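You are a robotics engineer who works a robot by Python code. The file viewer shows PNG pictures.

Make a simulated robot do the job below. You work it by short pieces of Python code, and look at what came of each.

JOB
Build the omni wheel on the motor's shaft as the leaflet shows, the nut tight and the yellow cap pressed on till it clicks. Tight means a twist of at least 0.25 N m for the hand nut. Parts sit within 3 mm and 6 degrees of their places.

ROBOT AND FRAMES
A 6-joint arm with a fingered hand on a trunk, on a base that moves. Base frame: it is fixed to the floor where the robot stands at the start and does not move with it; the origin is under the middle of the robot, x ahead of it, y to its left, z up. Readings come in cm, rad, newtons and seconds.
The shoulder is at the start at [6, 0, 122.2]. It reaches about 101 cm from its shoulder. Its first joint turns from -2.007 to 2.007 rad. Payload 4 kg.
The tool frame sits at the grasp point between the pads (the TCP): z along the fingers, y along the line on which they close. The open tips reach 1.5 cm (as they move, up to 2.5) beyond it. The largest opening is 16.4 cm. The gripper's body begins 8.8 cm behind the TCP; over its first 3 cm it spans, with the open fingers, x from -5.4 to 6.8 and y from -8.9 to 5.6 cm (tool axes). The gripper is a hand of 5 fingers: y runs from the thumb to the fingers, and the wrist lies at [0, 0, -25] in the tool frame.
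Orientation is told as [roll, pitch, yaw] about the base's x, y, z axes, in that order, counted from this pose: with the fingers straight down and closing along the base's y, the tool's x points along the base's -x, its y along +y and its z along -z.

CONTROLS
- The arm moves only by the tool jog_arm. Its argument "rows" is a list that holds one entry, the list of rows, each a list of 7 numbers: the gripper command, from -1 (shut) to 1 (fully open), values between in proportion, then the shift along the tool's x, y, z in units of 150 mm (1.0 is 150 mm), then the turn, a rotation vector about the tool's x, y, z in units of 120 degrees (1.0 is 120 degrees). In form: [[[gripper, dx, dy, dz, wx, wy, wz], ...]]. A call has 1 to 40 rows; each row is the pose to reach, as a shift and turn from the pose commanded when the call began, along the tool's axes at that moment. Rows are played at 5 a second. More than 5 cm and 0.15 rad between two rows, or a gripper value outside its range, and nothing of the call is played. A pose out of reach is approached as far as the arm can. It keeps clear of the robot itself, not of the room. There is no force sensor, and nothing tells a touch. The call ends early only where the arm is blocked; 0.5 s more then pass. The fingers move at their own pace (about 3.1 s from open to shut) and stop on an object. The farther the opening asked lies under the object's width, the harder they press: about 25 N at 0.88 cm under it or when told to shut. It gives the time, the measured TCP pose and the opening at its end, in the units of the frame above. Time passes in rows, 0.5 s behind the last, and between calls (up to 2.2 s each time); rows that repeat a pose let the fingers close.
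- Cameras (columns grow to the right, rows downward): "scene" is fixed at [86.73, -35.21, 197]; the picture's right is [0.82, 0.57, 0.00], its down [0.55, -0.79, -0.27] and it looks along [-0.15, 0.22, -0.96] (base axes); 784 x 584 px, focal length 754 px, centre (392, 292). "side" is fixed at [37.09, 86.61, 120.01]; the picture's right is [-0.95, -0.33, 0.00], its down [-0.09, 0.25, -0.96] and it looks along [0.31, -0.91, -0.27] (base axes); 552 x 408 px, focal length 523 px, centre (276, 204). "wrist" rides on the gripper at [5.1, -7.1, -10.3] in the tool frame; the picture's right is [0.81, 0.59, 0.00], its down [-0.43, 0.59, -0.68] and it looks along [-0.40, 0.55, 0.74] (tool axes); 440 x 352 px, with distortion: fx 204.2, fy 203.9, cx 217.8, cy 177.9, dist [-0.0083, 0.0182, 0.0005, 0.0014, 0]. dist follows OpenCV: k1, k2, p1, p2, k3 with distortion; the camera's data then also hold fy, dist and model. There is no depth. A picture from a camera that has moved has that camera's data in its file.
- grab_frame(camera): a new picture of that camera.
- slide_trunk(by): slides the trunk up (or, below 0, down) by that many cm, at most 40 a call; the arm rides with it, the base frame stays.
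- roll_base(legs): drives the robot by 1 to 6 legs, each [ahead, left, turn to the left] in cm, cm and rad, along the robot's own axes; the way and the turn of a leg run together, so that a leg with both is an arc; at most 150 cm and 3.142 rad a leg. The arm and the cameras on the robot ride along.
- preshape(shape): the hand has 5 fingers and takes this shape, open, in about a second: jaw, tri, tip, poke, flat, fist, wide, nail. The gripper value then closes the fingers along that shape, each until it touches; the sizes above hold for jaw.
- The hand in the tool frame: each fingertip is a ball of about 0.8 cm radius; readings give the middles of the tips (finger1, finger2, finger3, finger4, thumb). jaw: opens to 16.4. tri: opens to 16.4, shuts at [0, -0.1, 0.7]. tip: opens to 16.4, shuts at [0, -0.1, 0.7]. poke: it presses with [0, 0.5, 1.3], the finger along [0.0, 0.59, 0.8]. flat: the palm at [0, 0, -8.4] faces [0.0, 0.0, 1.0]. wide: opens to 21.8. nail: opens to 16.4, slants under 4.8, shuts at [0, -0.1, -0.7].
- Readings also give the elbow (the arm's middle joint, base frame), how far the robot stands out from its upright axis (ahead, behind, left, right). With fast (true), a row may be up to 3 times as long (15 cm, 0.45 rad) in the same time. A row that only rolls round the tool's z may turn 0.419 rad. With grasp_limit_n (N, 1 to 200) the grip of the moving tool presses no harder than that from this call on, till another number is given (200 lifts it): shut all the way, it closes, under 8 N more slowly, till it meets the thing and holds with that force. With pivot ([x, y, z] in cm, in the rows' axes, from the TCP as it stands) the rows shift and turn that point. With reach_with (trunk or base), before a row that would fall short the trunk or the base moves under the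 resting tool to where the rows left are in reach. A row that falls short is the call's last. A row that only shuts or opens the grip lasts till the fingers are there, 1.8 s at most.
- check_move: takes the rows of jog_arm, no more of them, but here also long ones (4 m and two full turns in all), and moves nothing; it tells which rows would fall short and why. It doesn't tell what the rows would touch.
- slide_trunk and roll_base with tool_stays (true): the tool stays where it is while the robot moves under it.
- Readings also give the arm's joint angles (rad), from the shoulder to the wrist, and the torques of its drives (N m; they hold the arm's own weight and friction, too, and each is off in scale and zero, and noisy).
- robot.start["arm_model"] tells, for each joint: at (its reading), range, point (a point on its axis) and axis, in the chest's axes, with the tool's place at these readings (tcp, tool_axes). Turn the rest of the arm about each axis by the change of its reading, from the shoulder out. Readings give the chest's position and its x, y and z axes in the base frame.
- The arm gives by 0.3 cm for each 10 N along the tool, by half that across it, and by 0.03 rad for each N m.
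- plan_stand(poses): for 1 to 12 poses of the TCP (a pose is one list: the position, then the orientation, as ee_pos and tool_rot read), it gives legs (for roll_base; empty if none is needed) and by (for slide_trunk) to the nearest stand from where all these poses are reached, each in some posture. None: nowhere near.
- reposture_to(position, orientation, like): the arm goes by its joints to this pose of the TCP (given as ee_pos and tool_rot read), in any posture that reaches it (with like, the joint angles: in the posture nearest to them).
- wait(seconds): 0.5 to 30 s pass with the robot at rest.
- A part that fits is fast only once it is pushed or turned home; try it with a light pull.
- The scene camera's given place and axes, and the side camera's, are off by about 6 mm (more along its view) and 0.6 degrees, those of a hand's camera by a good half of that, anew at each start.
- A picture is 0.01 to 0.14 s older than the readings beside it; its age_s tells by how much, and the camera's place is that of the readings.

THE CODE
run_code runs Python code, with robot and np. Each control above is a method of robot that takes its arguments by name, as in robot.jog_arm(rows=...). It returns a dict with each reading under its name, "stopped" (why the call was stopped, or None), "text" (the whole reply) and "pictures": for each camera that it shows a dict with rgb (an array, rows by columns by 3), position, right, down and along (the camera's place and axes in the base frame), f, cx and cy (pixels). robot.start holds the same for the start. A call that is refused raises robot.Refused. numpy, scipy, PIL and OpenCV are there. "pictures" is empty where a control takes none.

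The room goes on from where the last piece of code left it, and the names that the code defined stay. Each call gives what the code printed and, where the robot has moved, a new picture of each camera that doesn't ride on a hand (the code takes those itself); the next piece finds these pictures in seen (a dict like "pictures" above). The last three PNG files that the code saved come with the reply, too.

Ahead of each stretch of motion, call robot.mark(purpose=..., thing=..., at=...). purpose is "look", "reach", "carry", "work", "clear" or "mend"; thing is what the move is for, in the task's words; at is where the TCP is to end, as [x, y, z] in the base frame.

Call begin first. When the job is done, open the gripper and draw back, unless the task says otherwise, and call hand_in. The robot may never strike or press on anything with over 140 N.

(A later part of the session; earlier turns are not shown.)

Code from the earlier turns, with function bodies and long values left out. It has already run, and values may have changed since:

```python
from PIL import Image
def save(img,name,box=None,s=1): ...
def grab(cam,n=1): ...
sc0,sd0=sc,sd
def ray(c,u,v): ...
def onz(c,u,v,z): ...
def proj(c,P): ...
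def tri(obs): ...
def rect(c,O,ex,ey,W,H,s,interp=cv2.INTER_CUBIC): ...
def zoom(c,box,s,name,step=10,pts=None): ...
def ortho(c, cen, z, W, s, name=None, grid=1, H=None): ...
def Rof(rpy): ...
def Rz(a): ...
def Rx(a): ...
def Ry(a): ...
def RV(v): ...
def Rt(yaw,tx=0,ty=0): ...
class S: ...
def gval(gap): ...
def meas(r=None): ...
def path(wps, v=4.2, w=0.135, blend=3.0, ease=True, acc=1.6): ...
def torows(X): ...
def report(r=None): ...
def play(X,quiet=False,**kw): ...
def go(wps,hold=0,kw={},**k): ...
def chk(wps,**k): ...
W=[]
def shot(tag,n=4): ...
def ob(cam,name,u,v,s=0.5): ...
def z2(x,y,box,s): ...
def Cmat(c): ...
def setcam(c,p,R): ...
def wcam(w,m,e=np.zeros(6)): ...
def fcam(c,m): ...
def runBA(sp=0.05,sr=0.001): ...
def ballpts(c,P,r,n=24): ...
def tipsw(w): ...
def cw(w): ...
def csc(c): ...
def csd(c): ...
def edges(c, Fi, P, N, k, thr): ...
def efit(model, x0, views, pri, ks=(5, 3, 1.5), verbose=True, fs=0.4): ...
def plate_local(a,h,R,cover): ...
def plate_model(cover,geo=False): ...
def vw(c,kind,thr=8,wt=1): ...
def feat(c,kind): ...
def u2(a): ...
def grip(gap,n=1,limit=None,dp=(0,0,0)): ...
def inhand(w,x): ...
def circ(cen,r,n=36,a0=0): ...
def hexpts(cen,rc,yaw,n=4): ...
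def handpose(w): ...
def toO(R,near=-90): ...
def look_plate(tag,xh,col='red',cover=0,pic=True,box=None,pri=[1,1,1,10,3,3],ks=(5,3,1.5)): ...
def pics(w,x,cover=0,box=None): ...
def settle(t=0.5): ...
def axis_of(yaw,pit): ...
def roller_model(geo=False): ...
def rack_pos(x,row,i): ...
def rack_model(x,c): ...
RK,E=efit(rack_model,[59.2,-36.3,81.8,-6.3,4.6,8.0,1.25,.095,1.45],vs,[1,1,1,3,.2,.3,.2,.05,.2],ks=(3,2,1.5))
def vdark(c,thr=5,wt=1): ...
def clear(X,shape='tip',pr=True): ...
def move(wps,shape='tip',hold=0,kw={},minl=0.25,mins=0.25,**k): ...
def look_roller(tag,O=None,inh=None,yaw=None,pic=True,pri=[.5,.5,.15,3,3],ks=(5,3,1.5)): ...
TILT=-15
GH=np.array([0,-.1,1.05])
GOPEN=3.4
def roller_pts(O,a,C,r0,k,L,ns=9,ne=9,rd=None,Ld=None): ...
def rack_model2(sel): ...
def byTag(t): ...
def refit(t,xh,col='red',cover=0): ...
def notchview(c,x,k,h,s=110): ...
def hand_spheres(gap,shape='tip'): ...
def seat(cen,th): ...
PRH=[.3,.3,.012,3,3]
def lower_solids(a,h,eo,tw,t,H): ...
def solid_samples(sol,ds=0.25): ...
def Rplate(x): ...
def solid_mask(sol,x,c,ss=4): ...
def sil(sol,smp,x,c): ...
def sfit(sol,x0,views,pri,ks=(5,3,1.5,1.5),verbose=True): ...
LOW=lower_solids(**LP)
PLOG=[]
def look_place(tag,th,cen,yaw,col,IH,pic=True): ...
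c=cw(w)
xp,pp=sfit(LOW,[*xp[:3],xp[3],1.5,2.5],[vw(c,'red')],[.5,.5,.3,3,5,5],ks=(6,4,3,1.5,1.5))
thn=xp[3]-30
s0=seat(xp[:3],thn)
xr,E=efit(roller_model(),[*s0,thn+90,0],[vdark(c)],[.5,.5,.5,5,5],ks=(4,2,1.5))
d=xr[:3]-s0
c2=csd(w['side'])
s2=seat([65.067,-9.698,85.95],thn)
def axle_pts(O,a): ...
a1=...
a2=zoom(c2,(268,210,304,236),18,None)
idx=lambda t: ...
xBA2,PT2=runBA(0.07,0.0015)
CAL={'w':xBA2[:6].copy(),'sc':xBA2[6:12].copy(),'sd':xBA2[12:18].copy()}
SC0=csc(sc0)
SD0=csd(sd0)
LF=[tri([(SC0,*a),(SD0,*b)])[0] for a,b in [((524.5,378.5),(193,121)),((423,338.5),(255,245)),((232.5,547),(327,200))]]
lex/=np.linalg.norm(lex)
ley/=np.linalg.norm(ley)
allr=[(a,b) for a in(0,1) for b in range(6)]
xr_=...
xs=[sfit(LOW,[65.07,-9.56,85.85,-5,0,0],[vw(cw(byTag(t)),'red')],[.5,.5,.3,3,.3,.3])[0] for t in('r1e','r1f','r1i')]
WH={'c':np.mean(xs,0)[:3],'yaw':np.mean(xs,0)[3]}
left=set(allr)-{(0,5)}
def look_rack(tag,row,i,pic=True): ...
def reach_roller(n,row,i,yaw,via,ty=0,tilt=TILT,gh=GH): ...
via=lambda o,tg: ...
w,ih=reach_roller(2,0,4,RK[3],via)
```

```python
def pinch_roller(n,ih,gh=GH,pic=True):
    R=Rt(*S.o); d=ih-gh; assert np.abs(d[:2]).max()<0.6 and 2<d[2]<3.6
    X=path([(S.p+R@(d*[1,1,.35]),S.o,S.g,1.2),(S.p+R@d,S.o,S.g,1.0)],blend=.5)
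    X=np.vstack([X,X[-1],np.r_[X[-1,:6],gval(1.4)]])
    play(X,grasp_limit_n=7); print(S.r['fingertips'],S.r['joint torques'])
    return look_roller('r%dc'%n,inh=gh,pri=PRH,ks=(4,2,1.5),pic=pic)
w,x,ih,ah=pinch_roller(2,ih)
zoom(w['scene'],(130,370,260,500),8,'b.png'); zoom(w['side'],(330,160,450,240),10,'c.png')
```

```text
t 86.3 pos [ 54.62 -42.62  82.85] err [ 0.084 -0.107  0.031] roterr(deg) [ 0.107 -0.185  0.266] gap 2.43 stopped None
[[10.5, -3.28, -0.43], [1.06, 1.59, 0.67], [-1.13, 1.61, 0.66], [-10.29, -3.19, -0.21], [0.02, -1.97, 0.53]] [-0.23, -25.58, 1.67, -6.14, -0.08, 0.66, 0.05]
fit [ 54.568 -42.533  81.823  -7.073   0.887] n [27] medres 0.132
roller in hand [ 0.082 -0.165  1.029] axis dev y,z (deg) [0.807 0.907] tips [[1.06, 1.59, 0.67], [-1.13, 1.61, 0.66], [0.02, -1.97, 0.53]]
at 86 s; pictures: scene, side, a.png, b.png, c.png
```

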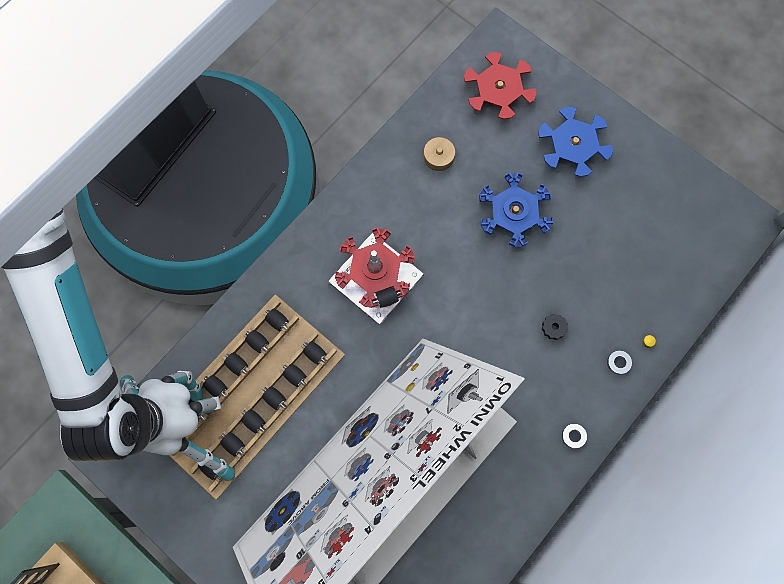

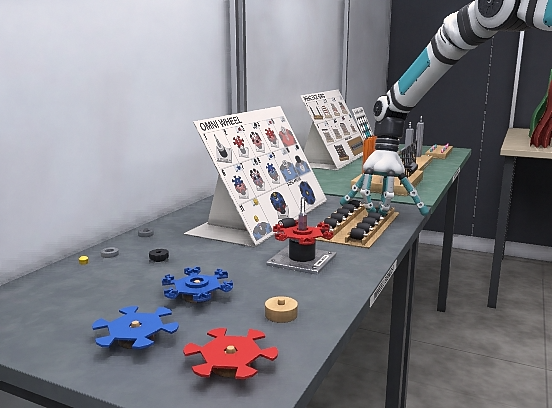

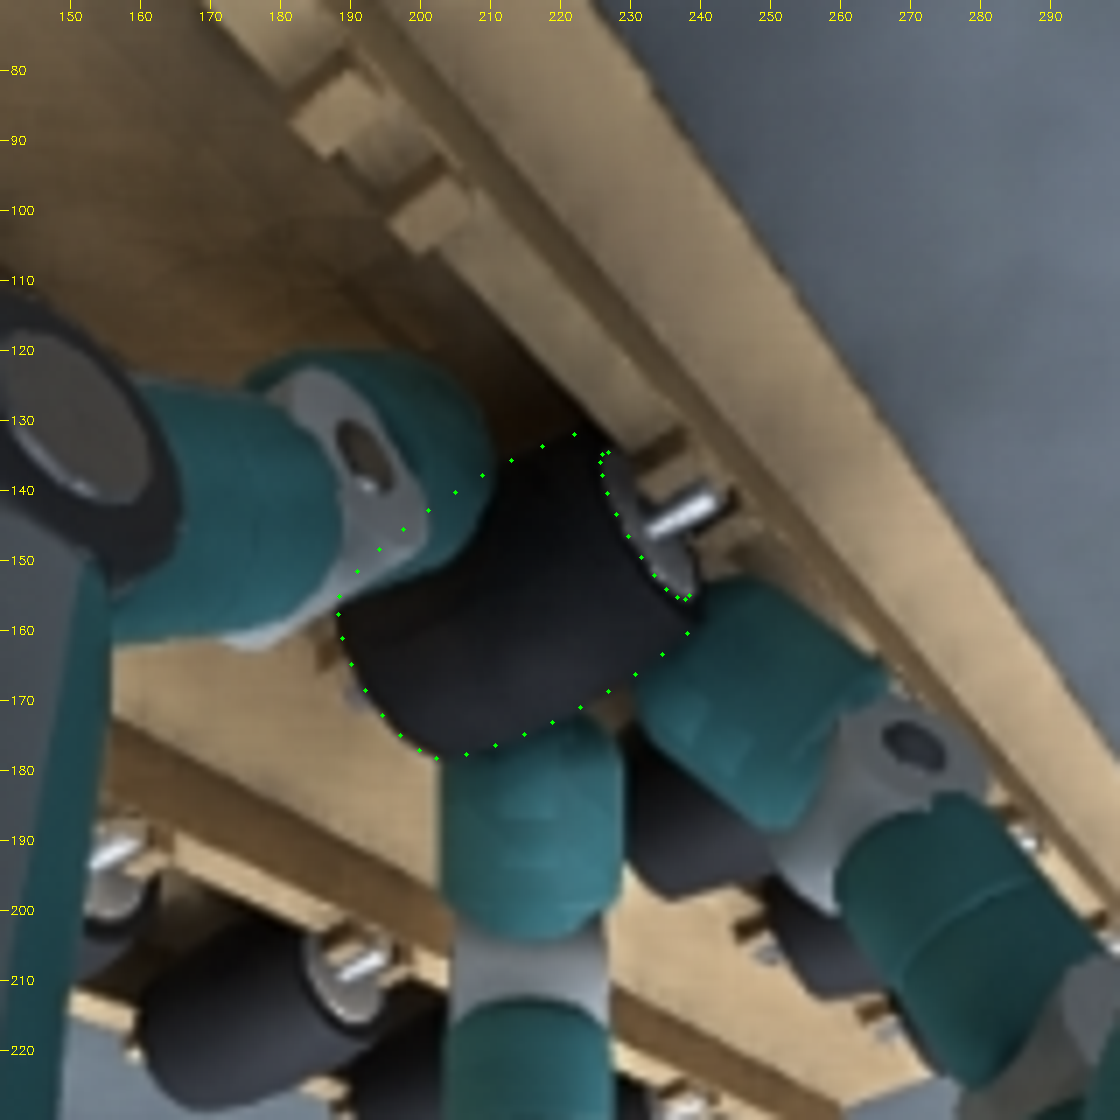

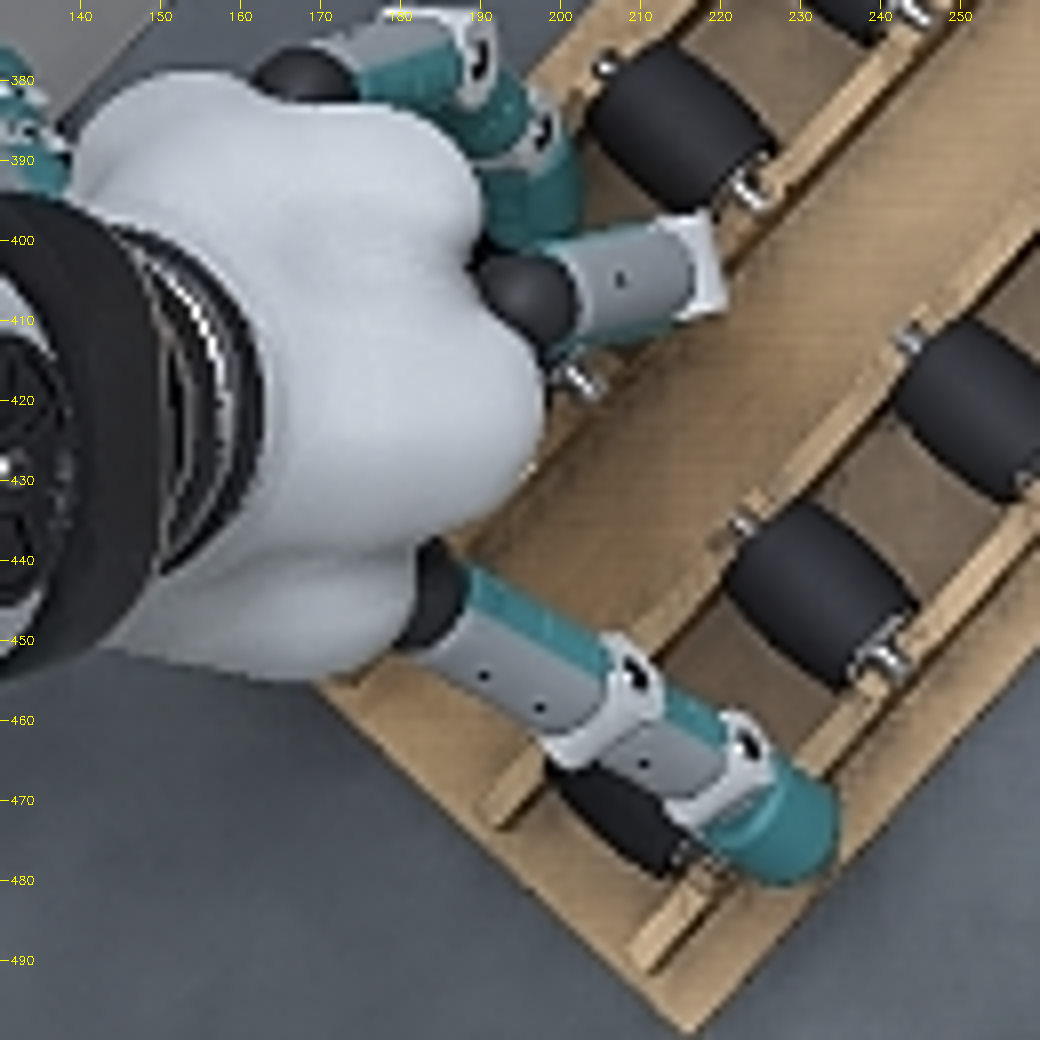

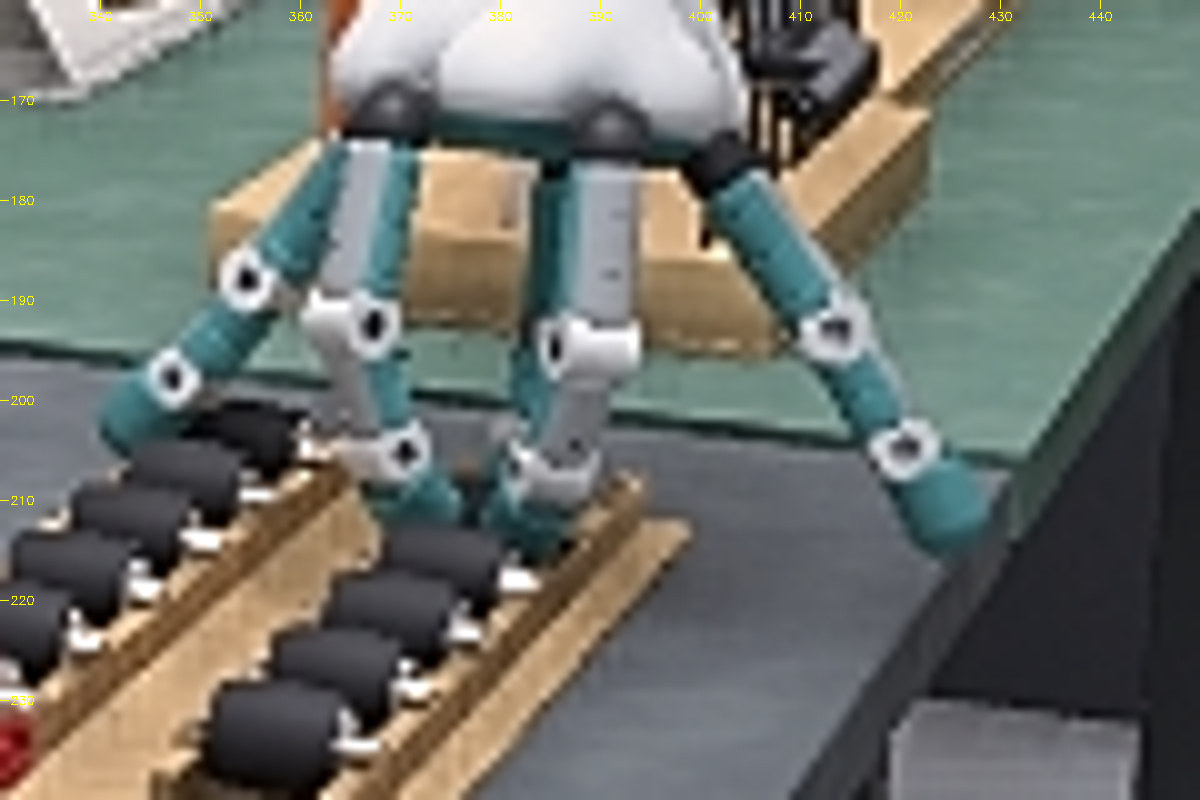

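```python
WT=-20
def carry_roller(n,th,yaw,IH,via,col='red',lift=1.8):
    o=np.array([yaw,WT,0]); tg=seat(WH['c'],th)-Rt(*o)@IH; g=S.g
    robot.mark(purpose='carry',thing='roller %d'%n,at=list(map(float,tg)))
    wps=([(S.p+[0,0,lift+1],S.o,g,1.0)] if lift else [])+[(p,oo,g) for p,oo in via(o,tg)]+[(tg+[0,0,1.7],o,g,1.5)]
    move(wps,'hold',v=3.8,acc=1.3,blend=2.2)
    return look_place('r%de'%n,th,WH['c'],WH['yaw'],col,IH)
def lower_roller(n,th,IH,xp,d,dyaw,col='red'):
    assert np.abs(d[:2]).max()<.6 and -2.2<d[2]<-1.2 and abs(dyaw)<4
    o=S.o+[.6*dyaw,0,0]
    go([(S.p+d*[1,1,0]+[0,0,-.25],o,S.g,.8),(S.p+d+[0,0,.75],o,S.g,.8)],blend=.3)
    return look_place('r%df'%n,th,xp[:3],xp[3],col,IH)
def release_roller(n,th,IH,xp,d,col='red',up=.17):
    assert np.abs(d[:2]).max()<.3 and -1<d[2]<-.4
    X=path([(S.p+d*[.9,.9,1]+[0,0,up],S.o,S.g,.5)])
    play(X)
    w,xr,xp,d,dyaw=look_place('r%dg'%n,th,xp[:3],xp[3],col,IH,False)
    if np.abs(d[:2]).max()>.2 or max(abs(xp[4]),abs(xp[5]))>2.5: print('NOT RELEASED'); return None
    R=Rt(*S.o); robot.mark(purpose='clear',thing='roller %d'%n,at=list(map(float,S.p-R[:,2]*3)))
    g=gval(3.3); X=np.vstack([np.r_[S.p,S.o,g]]); 
    p0=S.p.copy(); X=np.vstack([X]+[np.r_[p0-R[:,2]*s,S.o,g] for s in(.4,1.2,2.2,3.0)])
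    play(X); return check_seat(n,th,xp,col)
def check_seat(n,th,xp,col):
    w=shot('r%di'%n); c=cw(w)
    xp,pp=sfit(LOW,[*xp[:4],0,0],[vw(c,col)],[.5,.5,.3,3,5,5],ks=(6,4,3,1.5,1.5)); PLOG.append((w['tag'],xp))
    thn=xp[3]+30+60*np.round((th-xp[3]-30)/60); s0=seat(xp[:3],thn)
    xr,E=efit(roller_model(),[*s0,thn+90,0],[vdark(c)],[.5,.5,.01,3,3],ks=(4,2,1.5)); d=xr[:3]-s0
    print('seated? radial %.2f tang %.2f (if z is right), pitch %.1f'%(d@u2(thn),d@u2(thn+90),xr[4]))
    zoom(c,(160,70,320,210),7,'a.png',pts=proj(c,np.vstack([roller_pts(s0,u2(thn+90),c['position'],1.25,.08,1.49)[0],axle_pts(s0,u2(thn+90))])))
    zoom(csd(w['side']),(260,195,350,260),12,'b.png')
    if max(abs(xp[4]),abs(xp[5]))<1.5: WH['c']=np.r_[xp[:2],WH['c'][2]]*.5+WH['c']*.5; WH['yaw']=xp[3]
    return xp
left.discard((0,4)); IH=np.array([ih[0],ih[1],1.03]); th=WH['yaw']-150
via=lambda o,tg:[((54.5,-33,90.5),S.o*.65+o*.35),(tg+u2(th)*2+[0,-1.5,4.5],S.o*.06+o*.94)]
w,xr,xp,d,dyaw=carry_roller(2,th,th+90,IH,via)
```

```text
rows 14 clear: leaflet 6.5 shaft 2.1 table 1.3
t 89.6 pos [ 59.71 -11.83  88.85] err [-0.281 -0.073 -0.004] roterr(deg) [-0.278  0.19   0.051] gap 2.34 stopped None
fit [ 59.824 -11.621  87.871 -65.423  -0.036] n [26] medres 0.072
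roller in hand [ 0.11  -0.236  1.004] axis dev y,z (deg) [ 0.451 -0.003] tips [[1.06, 1.59, 0.67], [-1.09, 1.67, 0.66], [0.02, -1.97, 0.53]]
sfit [65.297 -9.549 85.915 -5.533  0.002 -0.644] bias 0.34 n [148] medres 0.226 sig [0.027 0.009 0.017 0.129]
to seat: radial -0.59 tang 0.38 z -1.70  dyaw -0.1 pitch -0.0
at 90 s; pictures: scene, side, a.png, b.png
```

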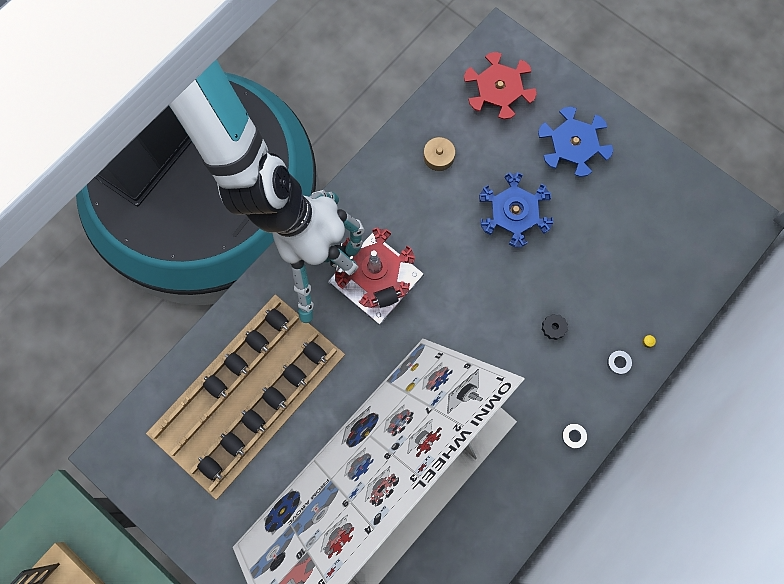

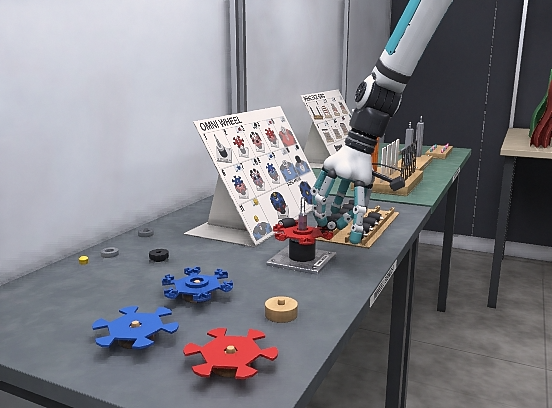

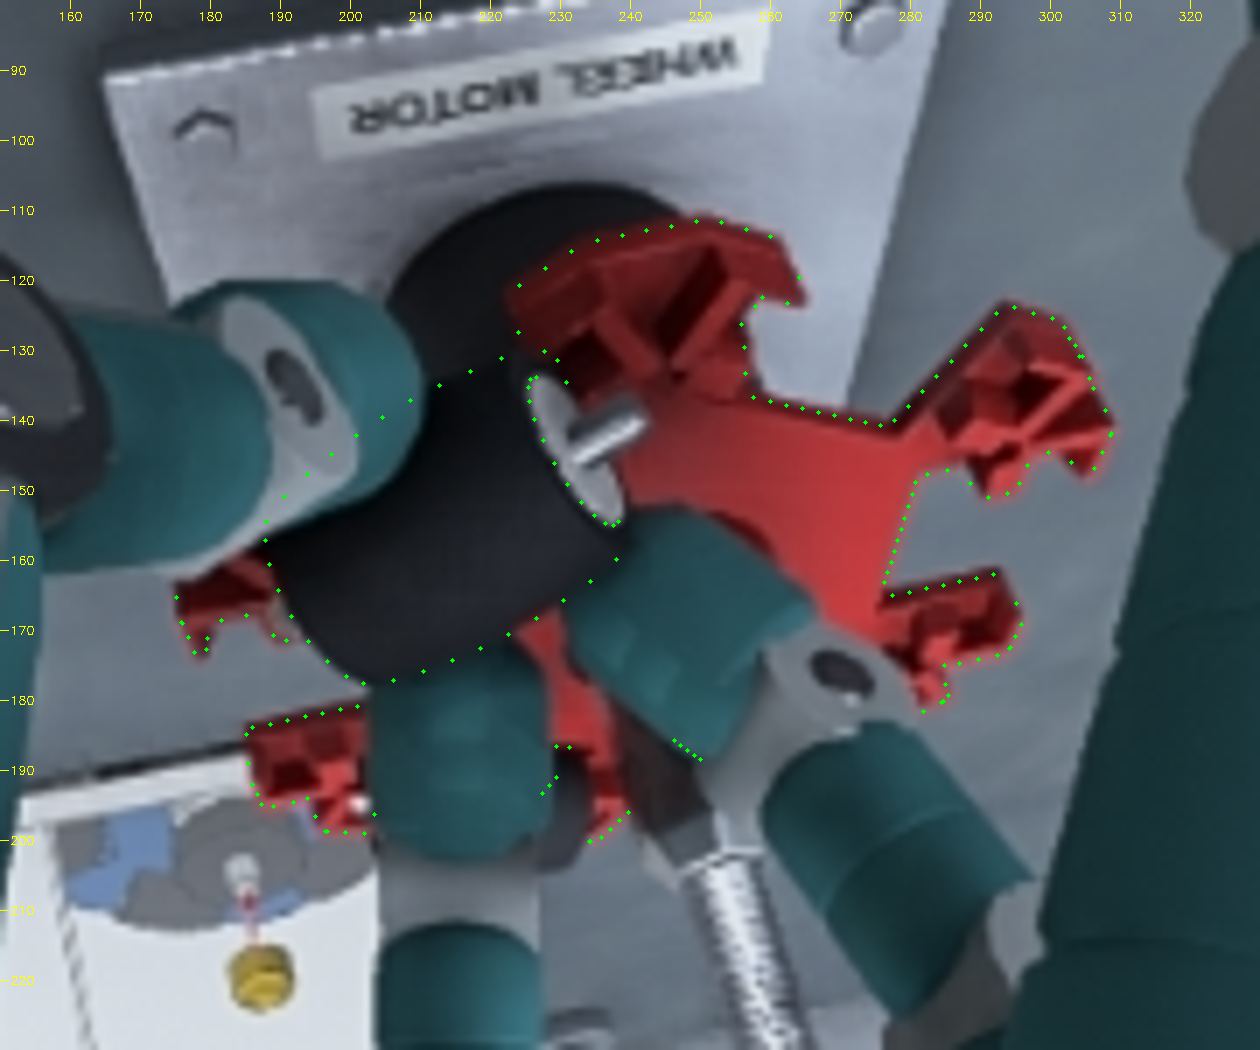

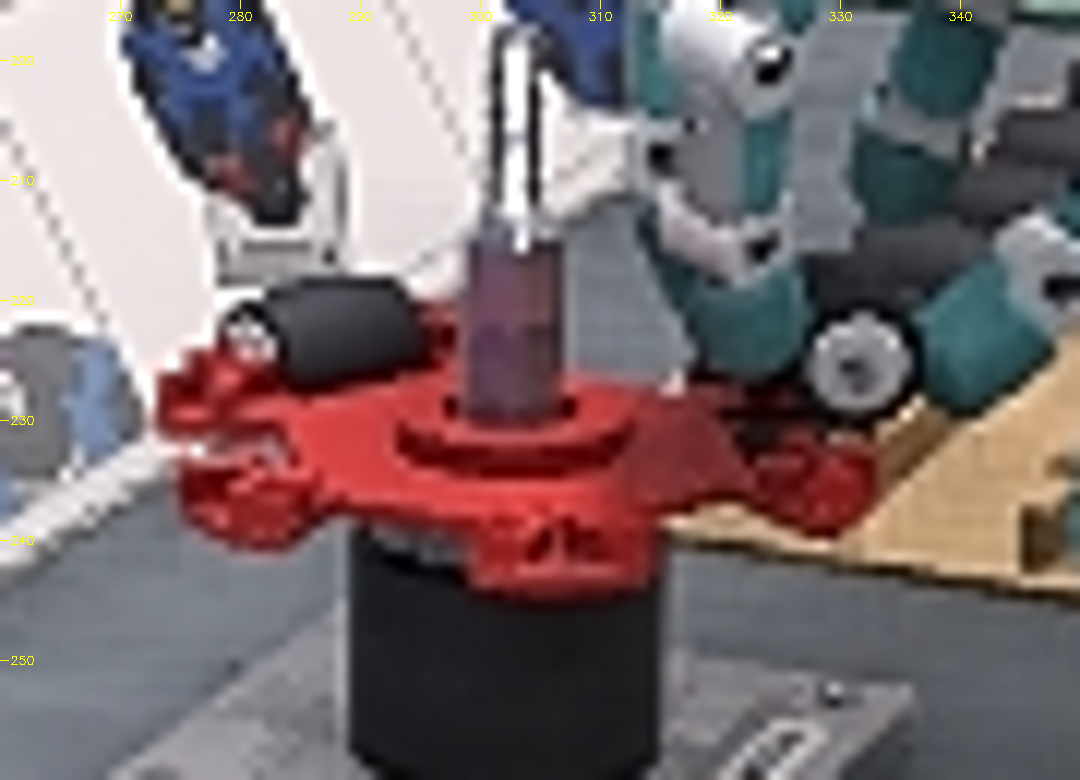

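```python
import inspect
for p,o,g,r in S.log:
    print(r['time_s'],np.round(np.array(r['ee_pos'])-p,2),o.round(0),r['robot x, y, heading'],r['chest position'])
```

```text
4.0 [-0.1   0.06 -0.08] [-18.   0.   0.] [-0.5, 0.02, 0.0] [0.17, -0.02, 122.19]
6.8 [-0.15 -0.03  0.04] [-36.   0.   0.] [-0.5, 0.02, 0.0] [0.19, -0.03, 122.17]
9.2 [0.03 0.1  0.23] [-54.   0.   0.] [-0.5, 0.02, 0.0] [0.23, 0.28, 122.14]
10.7 [0.09 0.   0.02] [-54.   0.   0.] [-0.5, 0.02, 0.0] [0.25, 0.27, 122.14]
11.5 [0.02 0.09 0.08] [-54.   0.   0.] [-0.5, 0.02, 0.0] [0.25, 0.27, 122.14]
14.2 [0.08 0.15 0.04] [-66.   0.   0.] [-0.5, 0.02, 0.0] [0.32, 0.04, 122.15]
18.4 [-0.05  0.05 -0.03] [-85. -11.   7.] [-0.5, 0.02, 0.0] [0.18, 0.2, 122.11]
19.8 [-0.06  0.08 -0.  ] [-85. -11.   7.] [-0.5, 0.02, 0.0] [0.19, 0.2, 122.11]
21.6 [-0.04  0.15 -0.12] [-54.   0.   0.] [-0.5, 0.02, 0.0] [0.2, 0.21, 122.11]
24.1 [-0.04 -0.05 -0.1 ] [-54.   0.   0.] [-0.5, 0.02, 0.0] [0.2, 0.21, 122.11]
24.7 [-0.08 -0.06  0.26] [-54.   0.   0.] [-0.5, 0.02, 0.0] [0.16, 0.22, 122.12]
25.8 [ 0.13  0.15 -0.04] [-54.   0.   0.] [-0.5, 0.02, 0.0] [0.2, 0.21, 122.11]
28.2 [-0.01 -0.05  0.13] [-54.   0.   0.] [-0.5, 0.02, 0.0] [0.21, 0.22, 122.11]
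34.8 [-0.02  0.04 -0.03] [-54.   0.   0.] [-0.5, 0.02, 0.0] [0.2, 0.22, 122.11]
36.0 [ 0.09 -0.06 -0.01] [-54.   0.   0.] [-0.5, 0.02, 0.0] [0.19, 0.22, 122.11]
40.4 [ 0.12  0.06 -0.02] [-78.  -9.   5.] [-0.5, 0.02, 0.0] [0.18, 0.2, 122.11]
41.5 [ 0.03 -0.05  0.18] [-78.  -9.   5.] [-0.5, 0.02, 0.0] [0.12, 0.16, 122.25]
42.2 [0.08 0.09 0.29] [-78.  -9.   5.] [-0.5, 0.02, 0.0] [0.1, 0.15, 122.23]
44.0 [ 0.08  0.02 -0.04] [-78.  -9.   5.] [-0.5, 0.02, 0.0] [0.19, 0.15, 122.16]
49.3 [0.05 0.03 0.03] [ 25.  -3. -10.] [-0.5, 0.02, 0.0] [0.2, 0.15, 122.16]
50.8 [-0.04  0.13 -0.13] [ 25.  -3. -10.] [-0.5, 0.02, 0.0] [0.22, 0.15, 122.16]
52.1 [-0.08  0.12 -0.08] [ 25.  -3. -10.] [-0.5, 0.02, 0.0] [0.2, 0.15, 122.16]
55.8 [ 0.    0.14 -0.07] [ 25.  -3. -10.] [-0.5, 0.02, 0.0] [0.2, 0.15, 122.16]
59.9 [ 0.15  0.05 -0.12] [6. 0. 0.] [-0.5, 0.02, 0.0] [0.19, 0.08, 122.19]
60.9 [0.06 0.02 0.06] [6. 0. 0.] [-0.5, 0.02, 0.0] [0.21, 0.07, 122.19]
62.2 [ 0.13 -0.06  0.02] [7. 0. 0.] [-0.5, 0.02, 0.0] [0.21, 0.1, 122.19]
63.0 [0.15 0.06 0.09] [7. 0. 0.] [-0.5, 0.02, 0.0] [0.23, 0.1, 122.19]
64.5 [-0.13 -0.04  0.  ] [7. 0. 0.] [-0.5, 0.02, 0.0] [0.19, 0.07, 122.19]
69.1 [ 0.04  0.04 -0.09] [ -6. -15.   0.] [-0.5, 0.02, 0.0] [0.24, -0.17, 122.09]
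70.2 [ 0.07 -0.03 -0.08] [ -6. -15.   0.] [-0.5, 0.02, 0.0] [0.25, -0.17, 122.09]
71.5 [ 0.08 -0.01 -0.08] [ -6. -15.   0.] [-0.5, 0.02, 0.0] [0.25, -0.16, 122.08]
72.9 [0.13 0.04 0.06] [ -6. -15.   0.] [-0.5, 0.02, 0.0] [0.24, -0.17, 122.09]
77.0 [-0.01  0.02  0.13] [ 55. -15.   0.] [-0.5, 0.02, 0.0] [0.29, 0.14, 122.24]
77.9 [-0.13 -0.07  0.08] [ 55. -15.   0.] [-0.5, 0.02, 0.0] [0.28, 0.14, 122.24]
78.7 [ 0.14 -0.03  0.05] [ 55. -15.   0.] [-0.5, 0.02, 0.0] [0.26, 0.13, 122.24]
79.9 [-0.03 -0.11  0.05] [ 55. -15.   0.] [-0.5, 0.02, 0.0] [0.27, 0.15, 122.24]
81.0 [0.06 0.04 0.02] [ 55. -15.   0.] [-0.5, 0.02, 0.0] [0.28, 0.15, 122.24]
83.9 [-0.07  0.    0.  ] [ -6. -15.   0.] [-0.5, 0.02, 0.0] [0.19, -0.19, 122.26]
86.3 [ 0.08 -0.11  0.03] [ -6. -15.   0.] [-0.5, 0.02, 0.0] [0.2, -0.16, 122.26]
89.6 [-0.28 -0.07 -0.  ] [-65. -20.   0.] [-0.5, 0.02, 0.0] [0.09, 0.01, 122.22]
at 90 s; pictures: none, as the robot has not moved
```

```python
def lower_roller(n,th,IH,xp,d,dyaw,col='red'):
    assert np.abs(d[:2]).max()<.9 and -2.2<d[2]<-1.2 and abs(dyaw)<4
    o=S.o+[.6*dyaw,0,0]
    go([(S.p+d*[.9,.9,0]+[0,0,-.25],o,S.g,.8),(S.p+d*[.9,.9,1]+[0,0,.75],o,S.g,.8)],blend=.3)
    return look_place('r%df'%n,th,xp[:3],xp[3],col,IH)
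w,xr,xp,d,dyaw=lower_roller(2,th,IH,xp,d,dyaw); print(xp,d)
```

```text
t 90.6 pos [ 60.4  -11.77  87.87] err [-0.215  0.079 -0.039] roterr(deg) [-0.279  0.19   0.231] gap 2.47 stopped None
fit [ 60.433 -11.682  86.898 -65.539   1.482] n [23] medres 0.127
roller in hand [ 0.125 -0.296  0.981] axis dev y,z (deg) [0.137 1.507] tips [[1.29, 1.52, 0.6], [-1.06, 1.54, 0.6], [0.02, -1.97, 0.53]]
sfit [65.334 -9.489 85.91  -5.356 -0.083 -0.388] bias 0.38 n [149] medres 0.232 sig [0.026 0.01  0.016 0.164]
to seat: radial -0.12 tang 0.05 z -0.73  dyaw 0.2 pitch 1.5
[65.334 -9.489 85.91  -5.356 -0.083 -0.388] [ 0.129  0.004 -0.728]
at 91 s; pictures: scene, side, a.png, b.png
```

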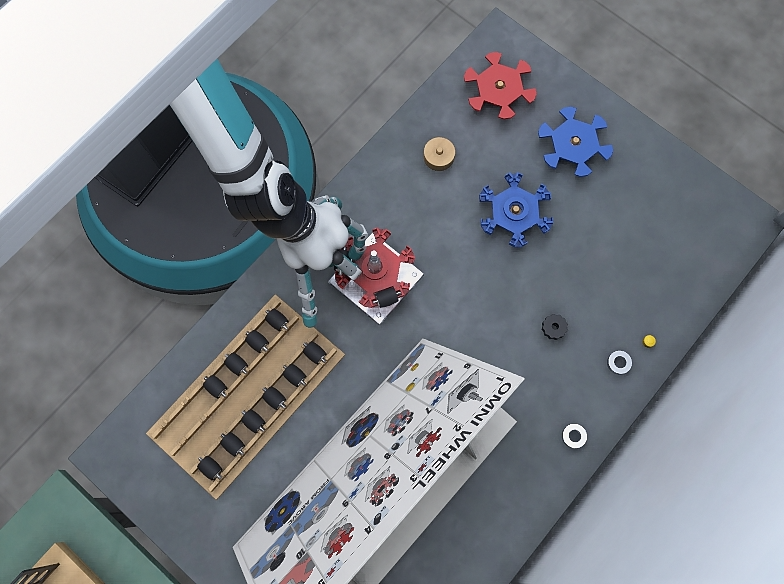

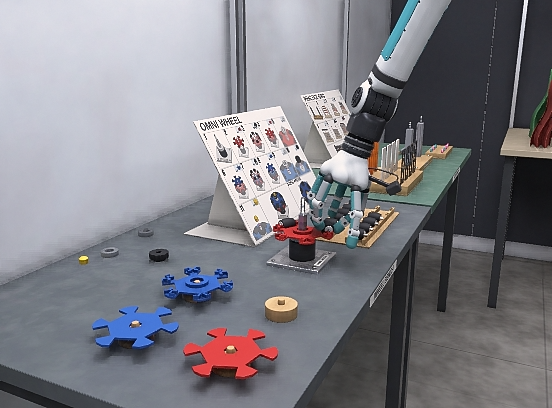

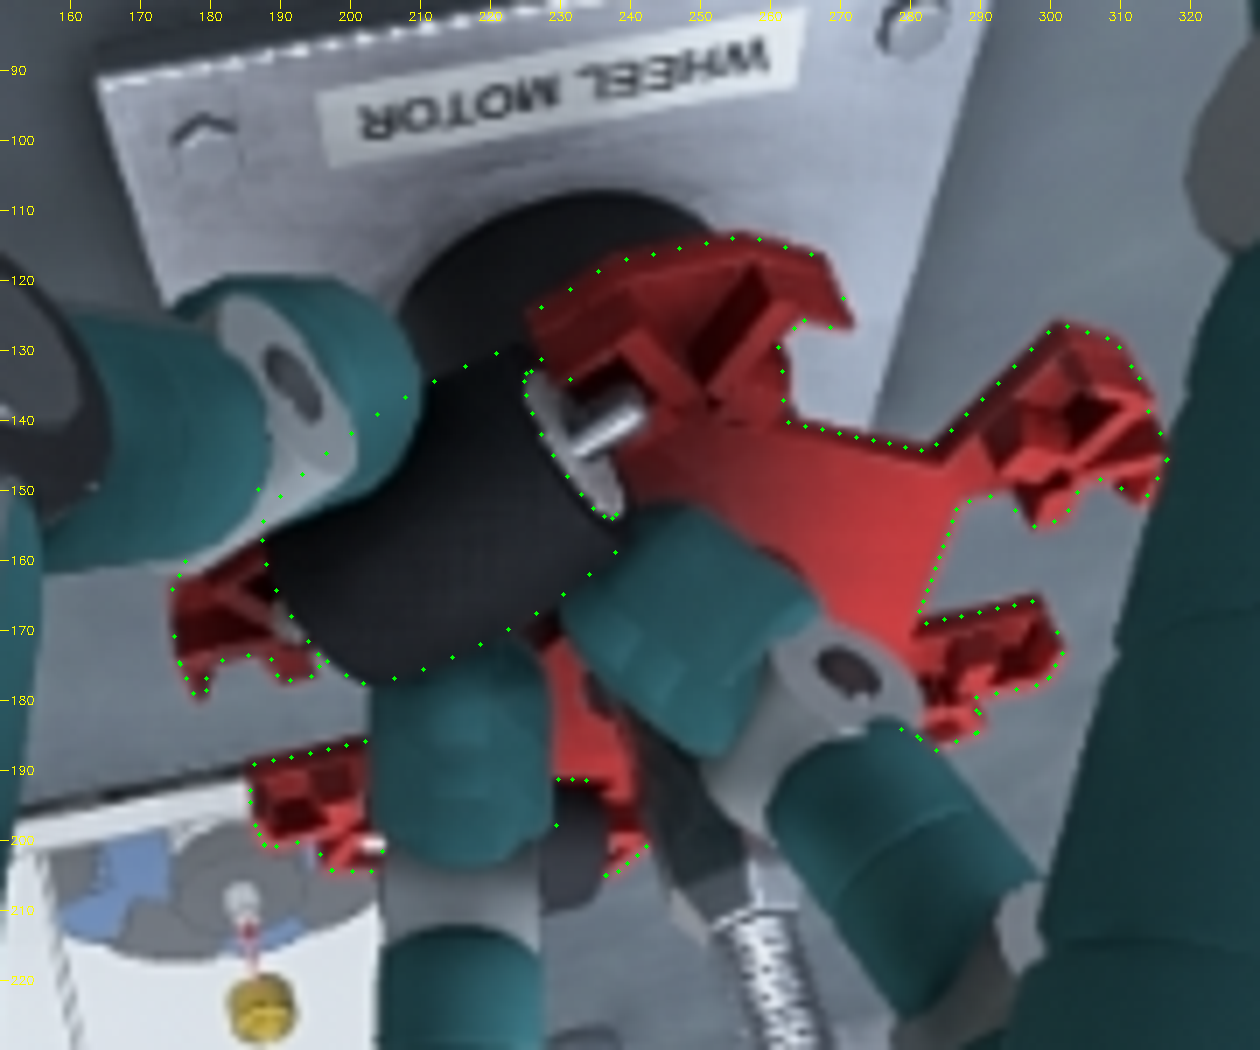

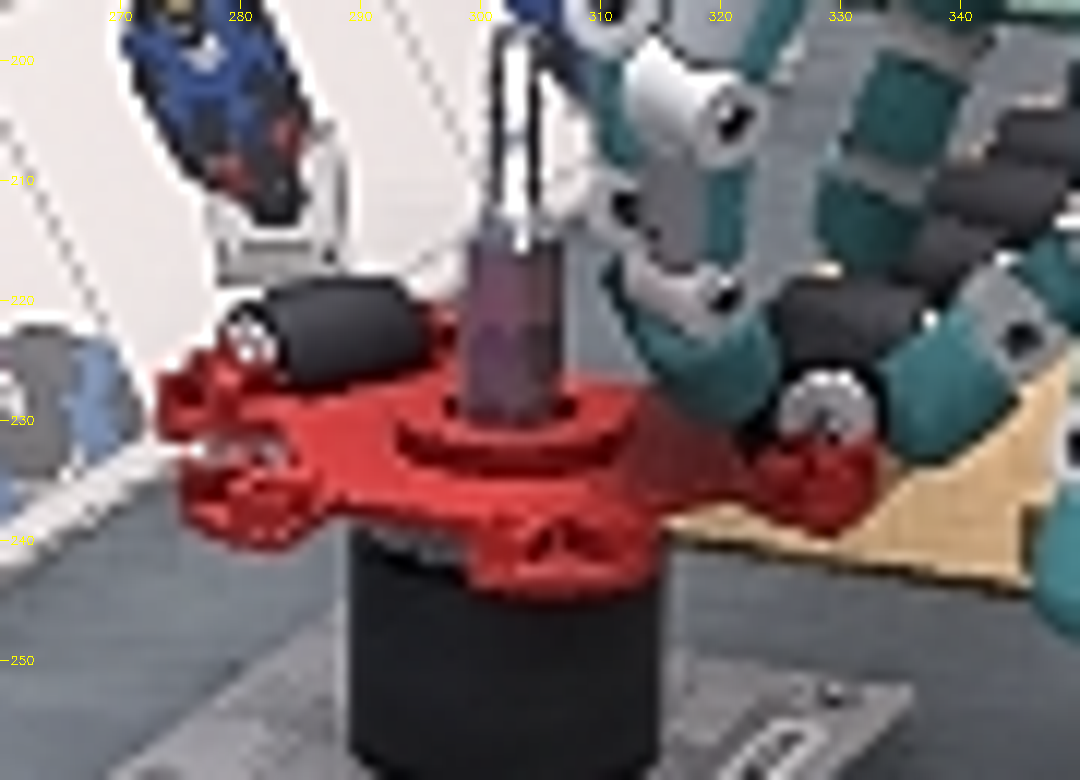

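```python
xp2=release_roller(2,th,IH,xp,d); print(xp2,WH)
```

```text
t 91.3 pos [ 60.62 -12.03  87.59] err [-0.111 -0.185  0.239] roterr(deg) [-0.278  0.191  0.116] gap 2.45 stopped None
fit [ 60.547 -11.77   86.545 -64.386   0.504] n [26] medres 0.129
roller in hand [ 0.145 -0.316  0.973] axis dev y,z (deg) [-0.698  0.188] tips [[1.29, 1.52, 0.6], [-1.12, 1.36, 0.61], [0.03, -2.12, 0.74]]
sfit [65.353 -9.542 86.084 -4.839  2.926 -5.122] bias 0.44 n [140] medres 0.229 sig [0.025 0.008 0.017 0.143]
to seat: radial -0.05 tang 0.03 z -0.20  dyaw -0.5 pitch 0.5
NOT RELEASED
None {'c': array([64.894, -9.382, 85.87 ]), 'yaw': np.float64(-5.024680874525532)}
at 91 s; pictures: scene, side
```

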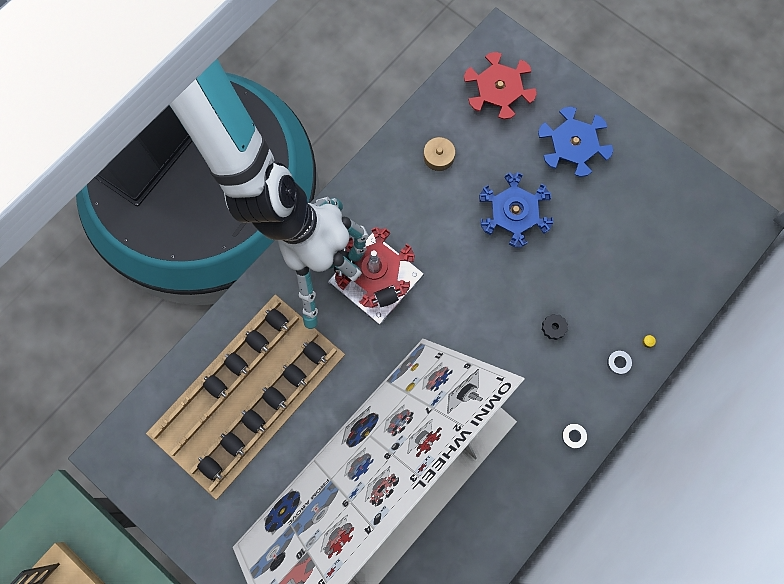

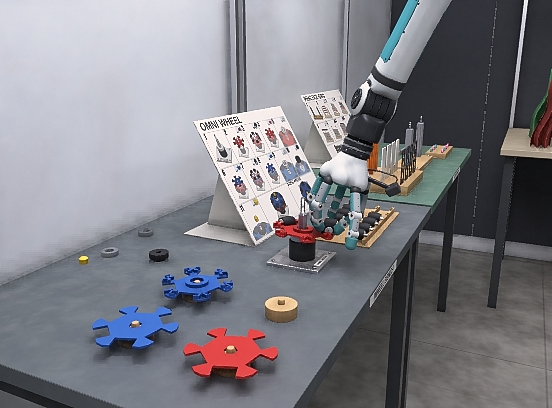

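```python
w=W[-1]; c=cw(w)
zoom(c,(150,80,330,230),7,'a.png'); zoom(csd(w['side']),(260,195,350,260),12,'b.png')
print(tipsw(w), tipsw(W[-2]))
```

```text
[[ 54.526  -4.897  86.163]
 [ 61.514 -10.053  87.513]
 [ 62.4   -12.299  87.454]
 [ 62.133 -22.005  86.495]
 [ 58.986 -12.626  86.156]] [[ 54.375  -4.808  86.513]
 [ 61.369  -9.954  87.868]
 [ 62.383 -12.074  87.879]
 [ 62.024 -21.863  86.726]
 [ 58.913 -12.51   86.758]]
at 91 s; pictures: a.png, b.png
```

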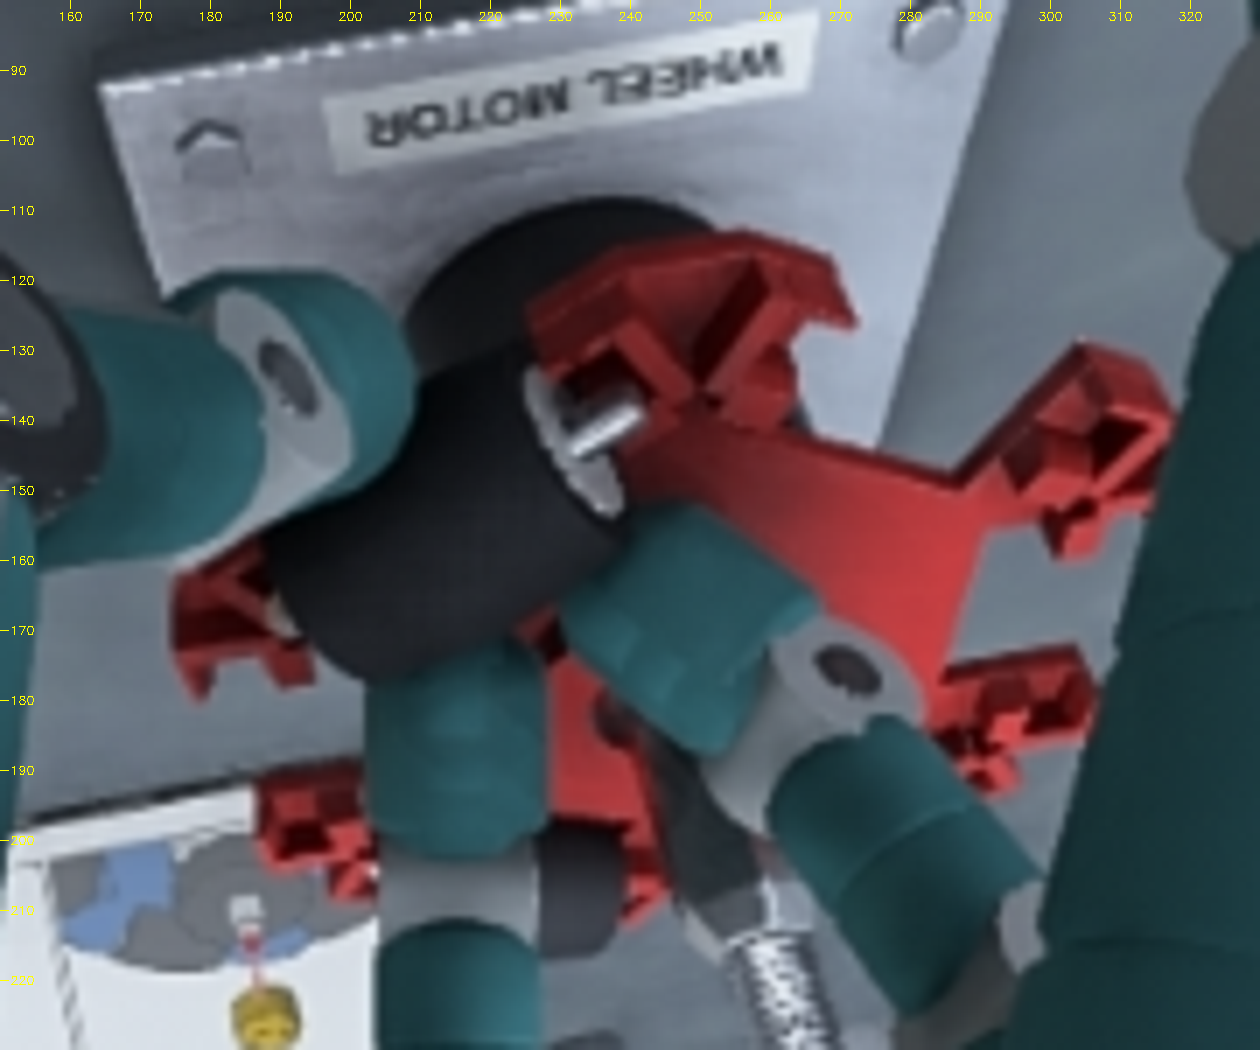

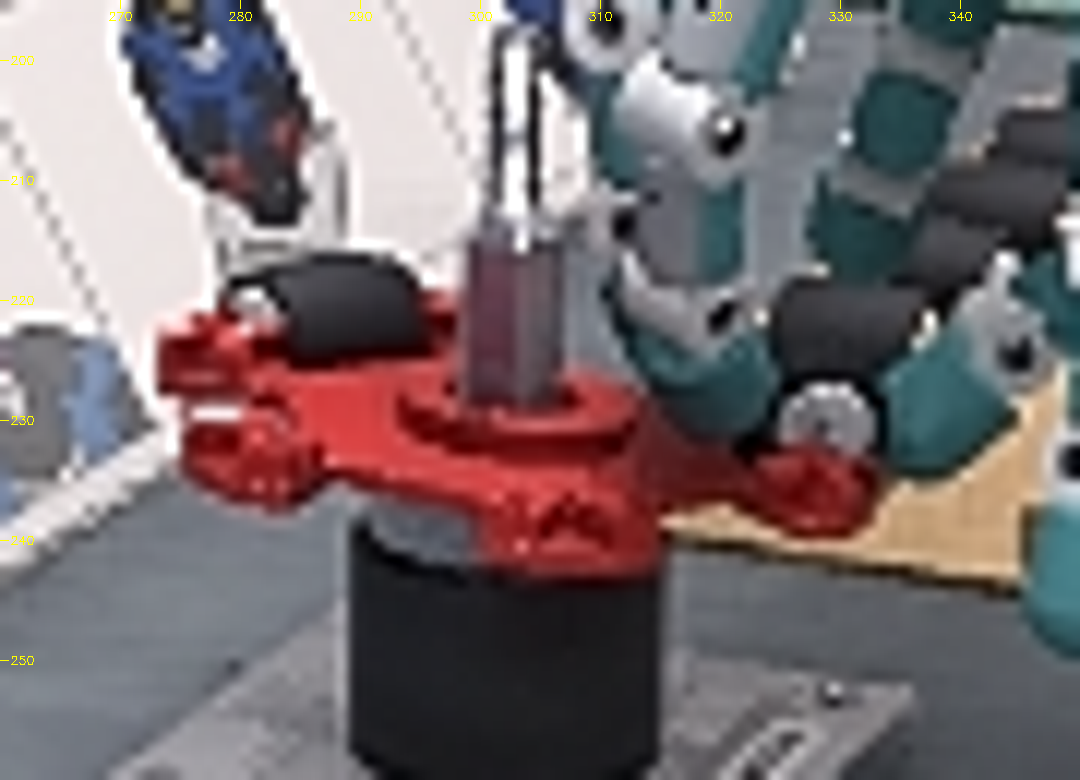

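```python
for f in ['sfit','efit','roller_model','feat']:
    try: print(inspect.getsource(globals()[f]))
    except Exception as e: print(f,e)
w=byTag('r2f'); c2=csd(w['side'])
xs,pp=sfit(LOW,[65.07,-9.52,85.9,-5.3,0,0],[vw(c2,'red')],[.3,.3,.3,.3,.1,.1],ks=(2,1.5,1.5))
s0=seat(xs[:3],-155.3); a=u2(-65.3)
off=np.array([-0.129,-0.004,0.728])
def disc(O): return circ([0,0,0],.8,16)[0]@np.array([np.cross(a,[0,0,1]),[0,0,1],a])+O-1.49*a
zoom(c2,(305,212,345,244),30,'a.png',step=5,pts=np.vstack([pp[0],proj(c2,disc(s0+off))]))
zoom(c2,(305,212,345,244),30,'b.png',step=5)
```

```text
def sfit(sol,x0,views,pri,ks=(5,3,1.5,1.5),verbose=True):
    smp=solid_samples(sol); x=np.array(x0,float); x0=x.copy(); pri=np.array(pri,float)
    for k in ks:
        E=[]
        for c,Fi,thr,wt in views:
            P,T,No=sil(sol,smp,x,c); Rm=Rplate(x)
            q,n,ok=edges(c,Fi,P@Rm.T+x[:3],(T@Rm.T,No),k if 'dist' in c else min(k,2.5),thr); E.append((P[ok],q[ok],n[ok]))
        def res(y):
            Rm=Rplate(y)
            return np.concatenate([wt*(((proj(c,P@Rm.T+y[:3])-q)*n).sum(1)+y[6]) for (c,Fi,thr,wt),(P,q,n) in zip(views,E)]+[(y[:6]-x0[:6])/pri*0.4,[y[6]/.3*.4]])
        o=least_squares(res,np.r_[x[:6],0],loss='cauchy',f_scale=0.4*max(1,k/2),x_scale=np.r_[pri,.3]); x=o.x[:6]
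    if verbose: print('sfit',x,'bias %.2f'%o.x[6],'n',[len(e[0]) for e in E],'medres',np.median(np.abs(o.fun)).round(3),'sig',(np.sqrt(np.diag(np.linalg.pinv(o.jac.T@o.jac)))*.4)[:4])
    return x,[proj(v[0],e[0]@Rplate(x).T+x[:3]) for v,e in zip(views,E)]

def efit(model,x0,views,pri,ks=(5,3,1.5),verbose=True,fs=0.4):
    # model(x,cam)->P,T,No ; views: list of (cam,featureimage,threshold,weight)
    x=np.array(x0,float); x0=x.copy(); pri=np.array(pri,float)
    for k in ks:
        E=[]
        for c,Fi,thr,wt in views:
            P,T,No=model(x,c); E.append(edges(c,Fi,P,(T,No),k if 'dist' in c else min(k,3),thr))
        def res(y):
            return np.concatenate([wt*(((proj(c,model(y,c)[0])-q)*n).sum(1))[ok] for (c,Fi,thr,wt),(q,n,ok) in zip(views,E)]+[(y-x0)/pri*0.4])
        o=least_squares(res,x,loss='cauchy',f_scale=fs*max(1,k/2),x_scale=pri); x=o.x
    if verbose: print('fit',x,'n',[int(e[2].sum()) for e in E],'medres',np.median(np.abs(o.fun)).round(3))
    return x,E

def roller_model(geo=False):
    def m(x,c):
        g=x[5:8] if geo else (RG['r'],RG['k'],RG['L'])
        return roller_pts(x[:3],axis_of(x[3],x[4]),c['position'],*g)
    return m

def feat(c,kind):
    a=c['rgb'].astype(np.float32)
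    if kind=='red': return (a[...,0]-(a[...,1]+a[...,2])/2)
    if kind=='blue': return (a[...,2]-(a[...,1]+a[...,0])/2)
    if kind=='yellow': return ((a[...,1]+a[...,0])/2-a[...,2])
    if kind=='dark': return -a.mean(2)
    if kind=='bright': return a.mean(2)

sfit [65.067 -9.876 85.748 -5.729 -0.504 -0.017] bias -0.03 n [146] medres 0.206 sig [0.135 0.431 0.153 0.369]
at 91 s; pictures: a.png, b.png
```

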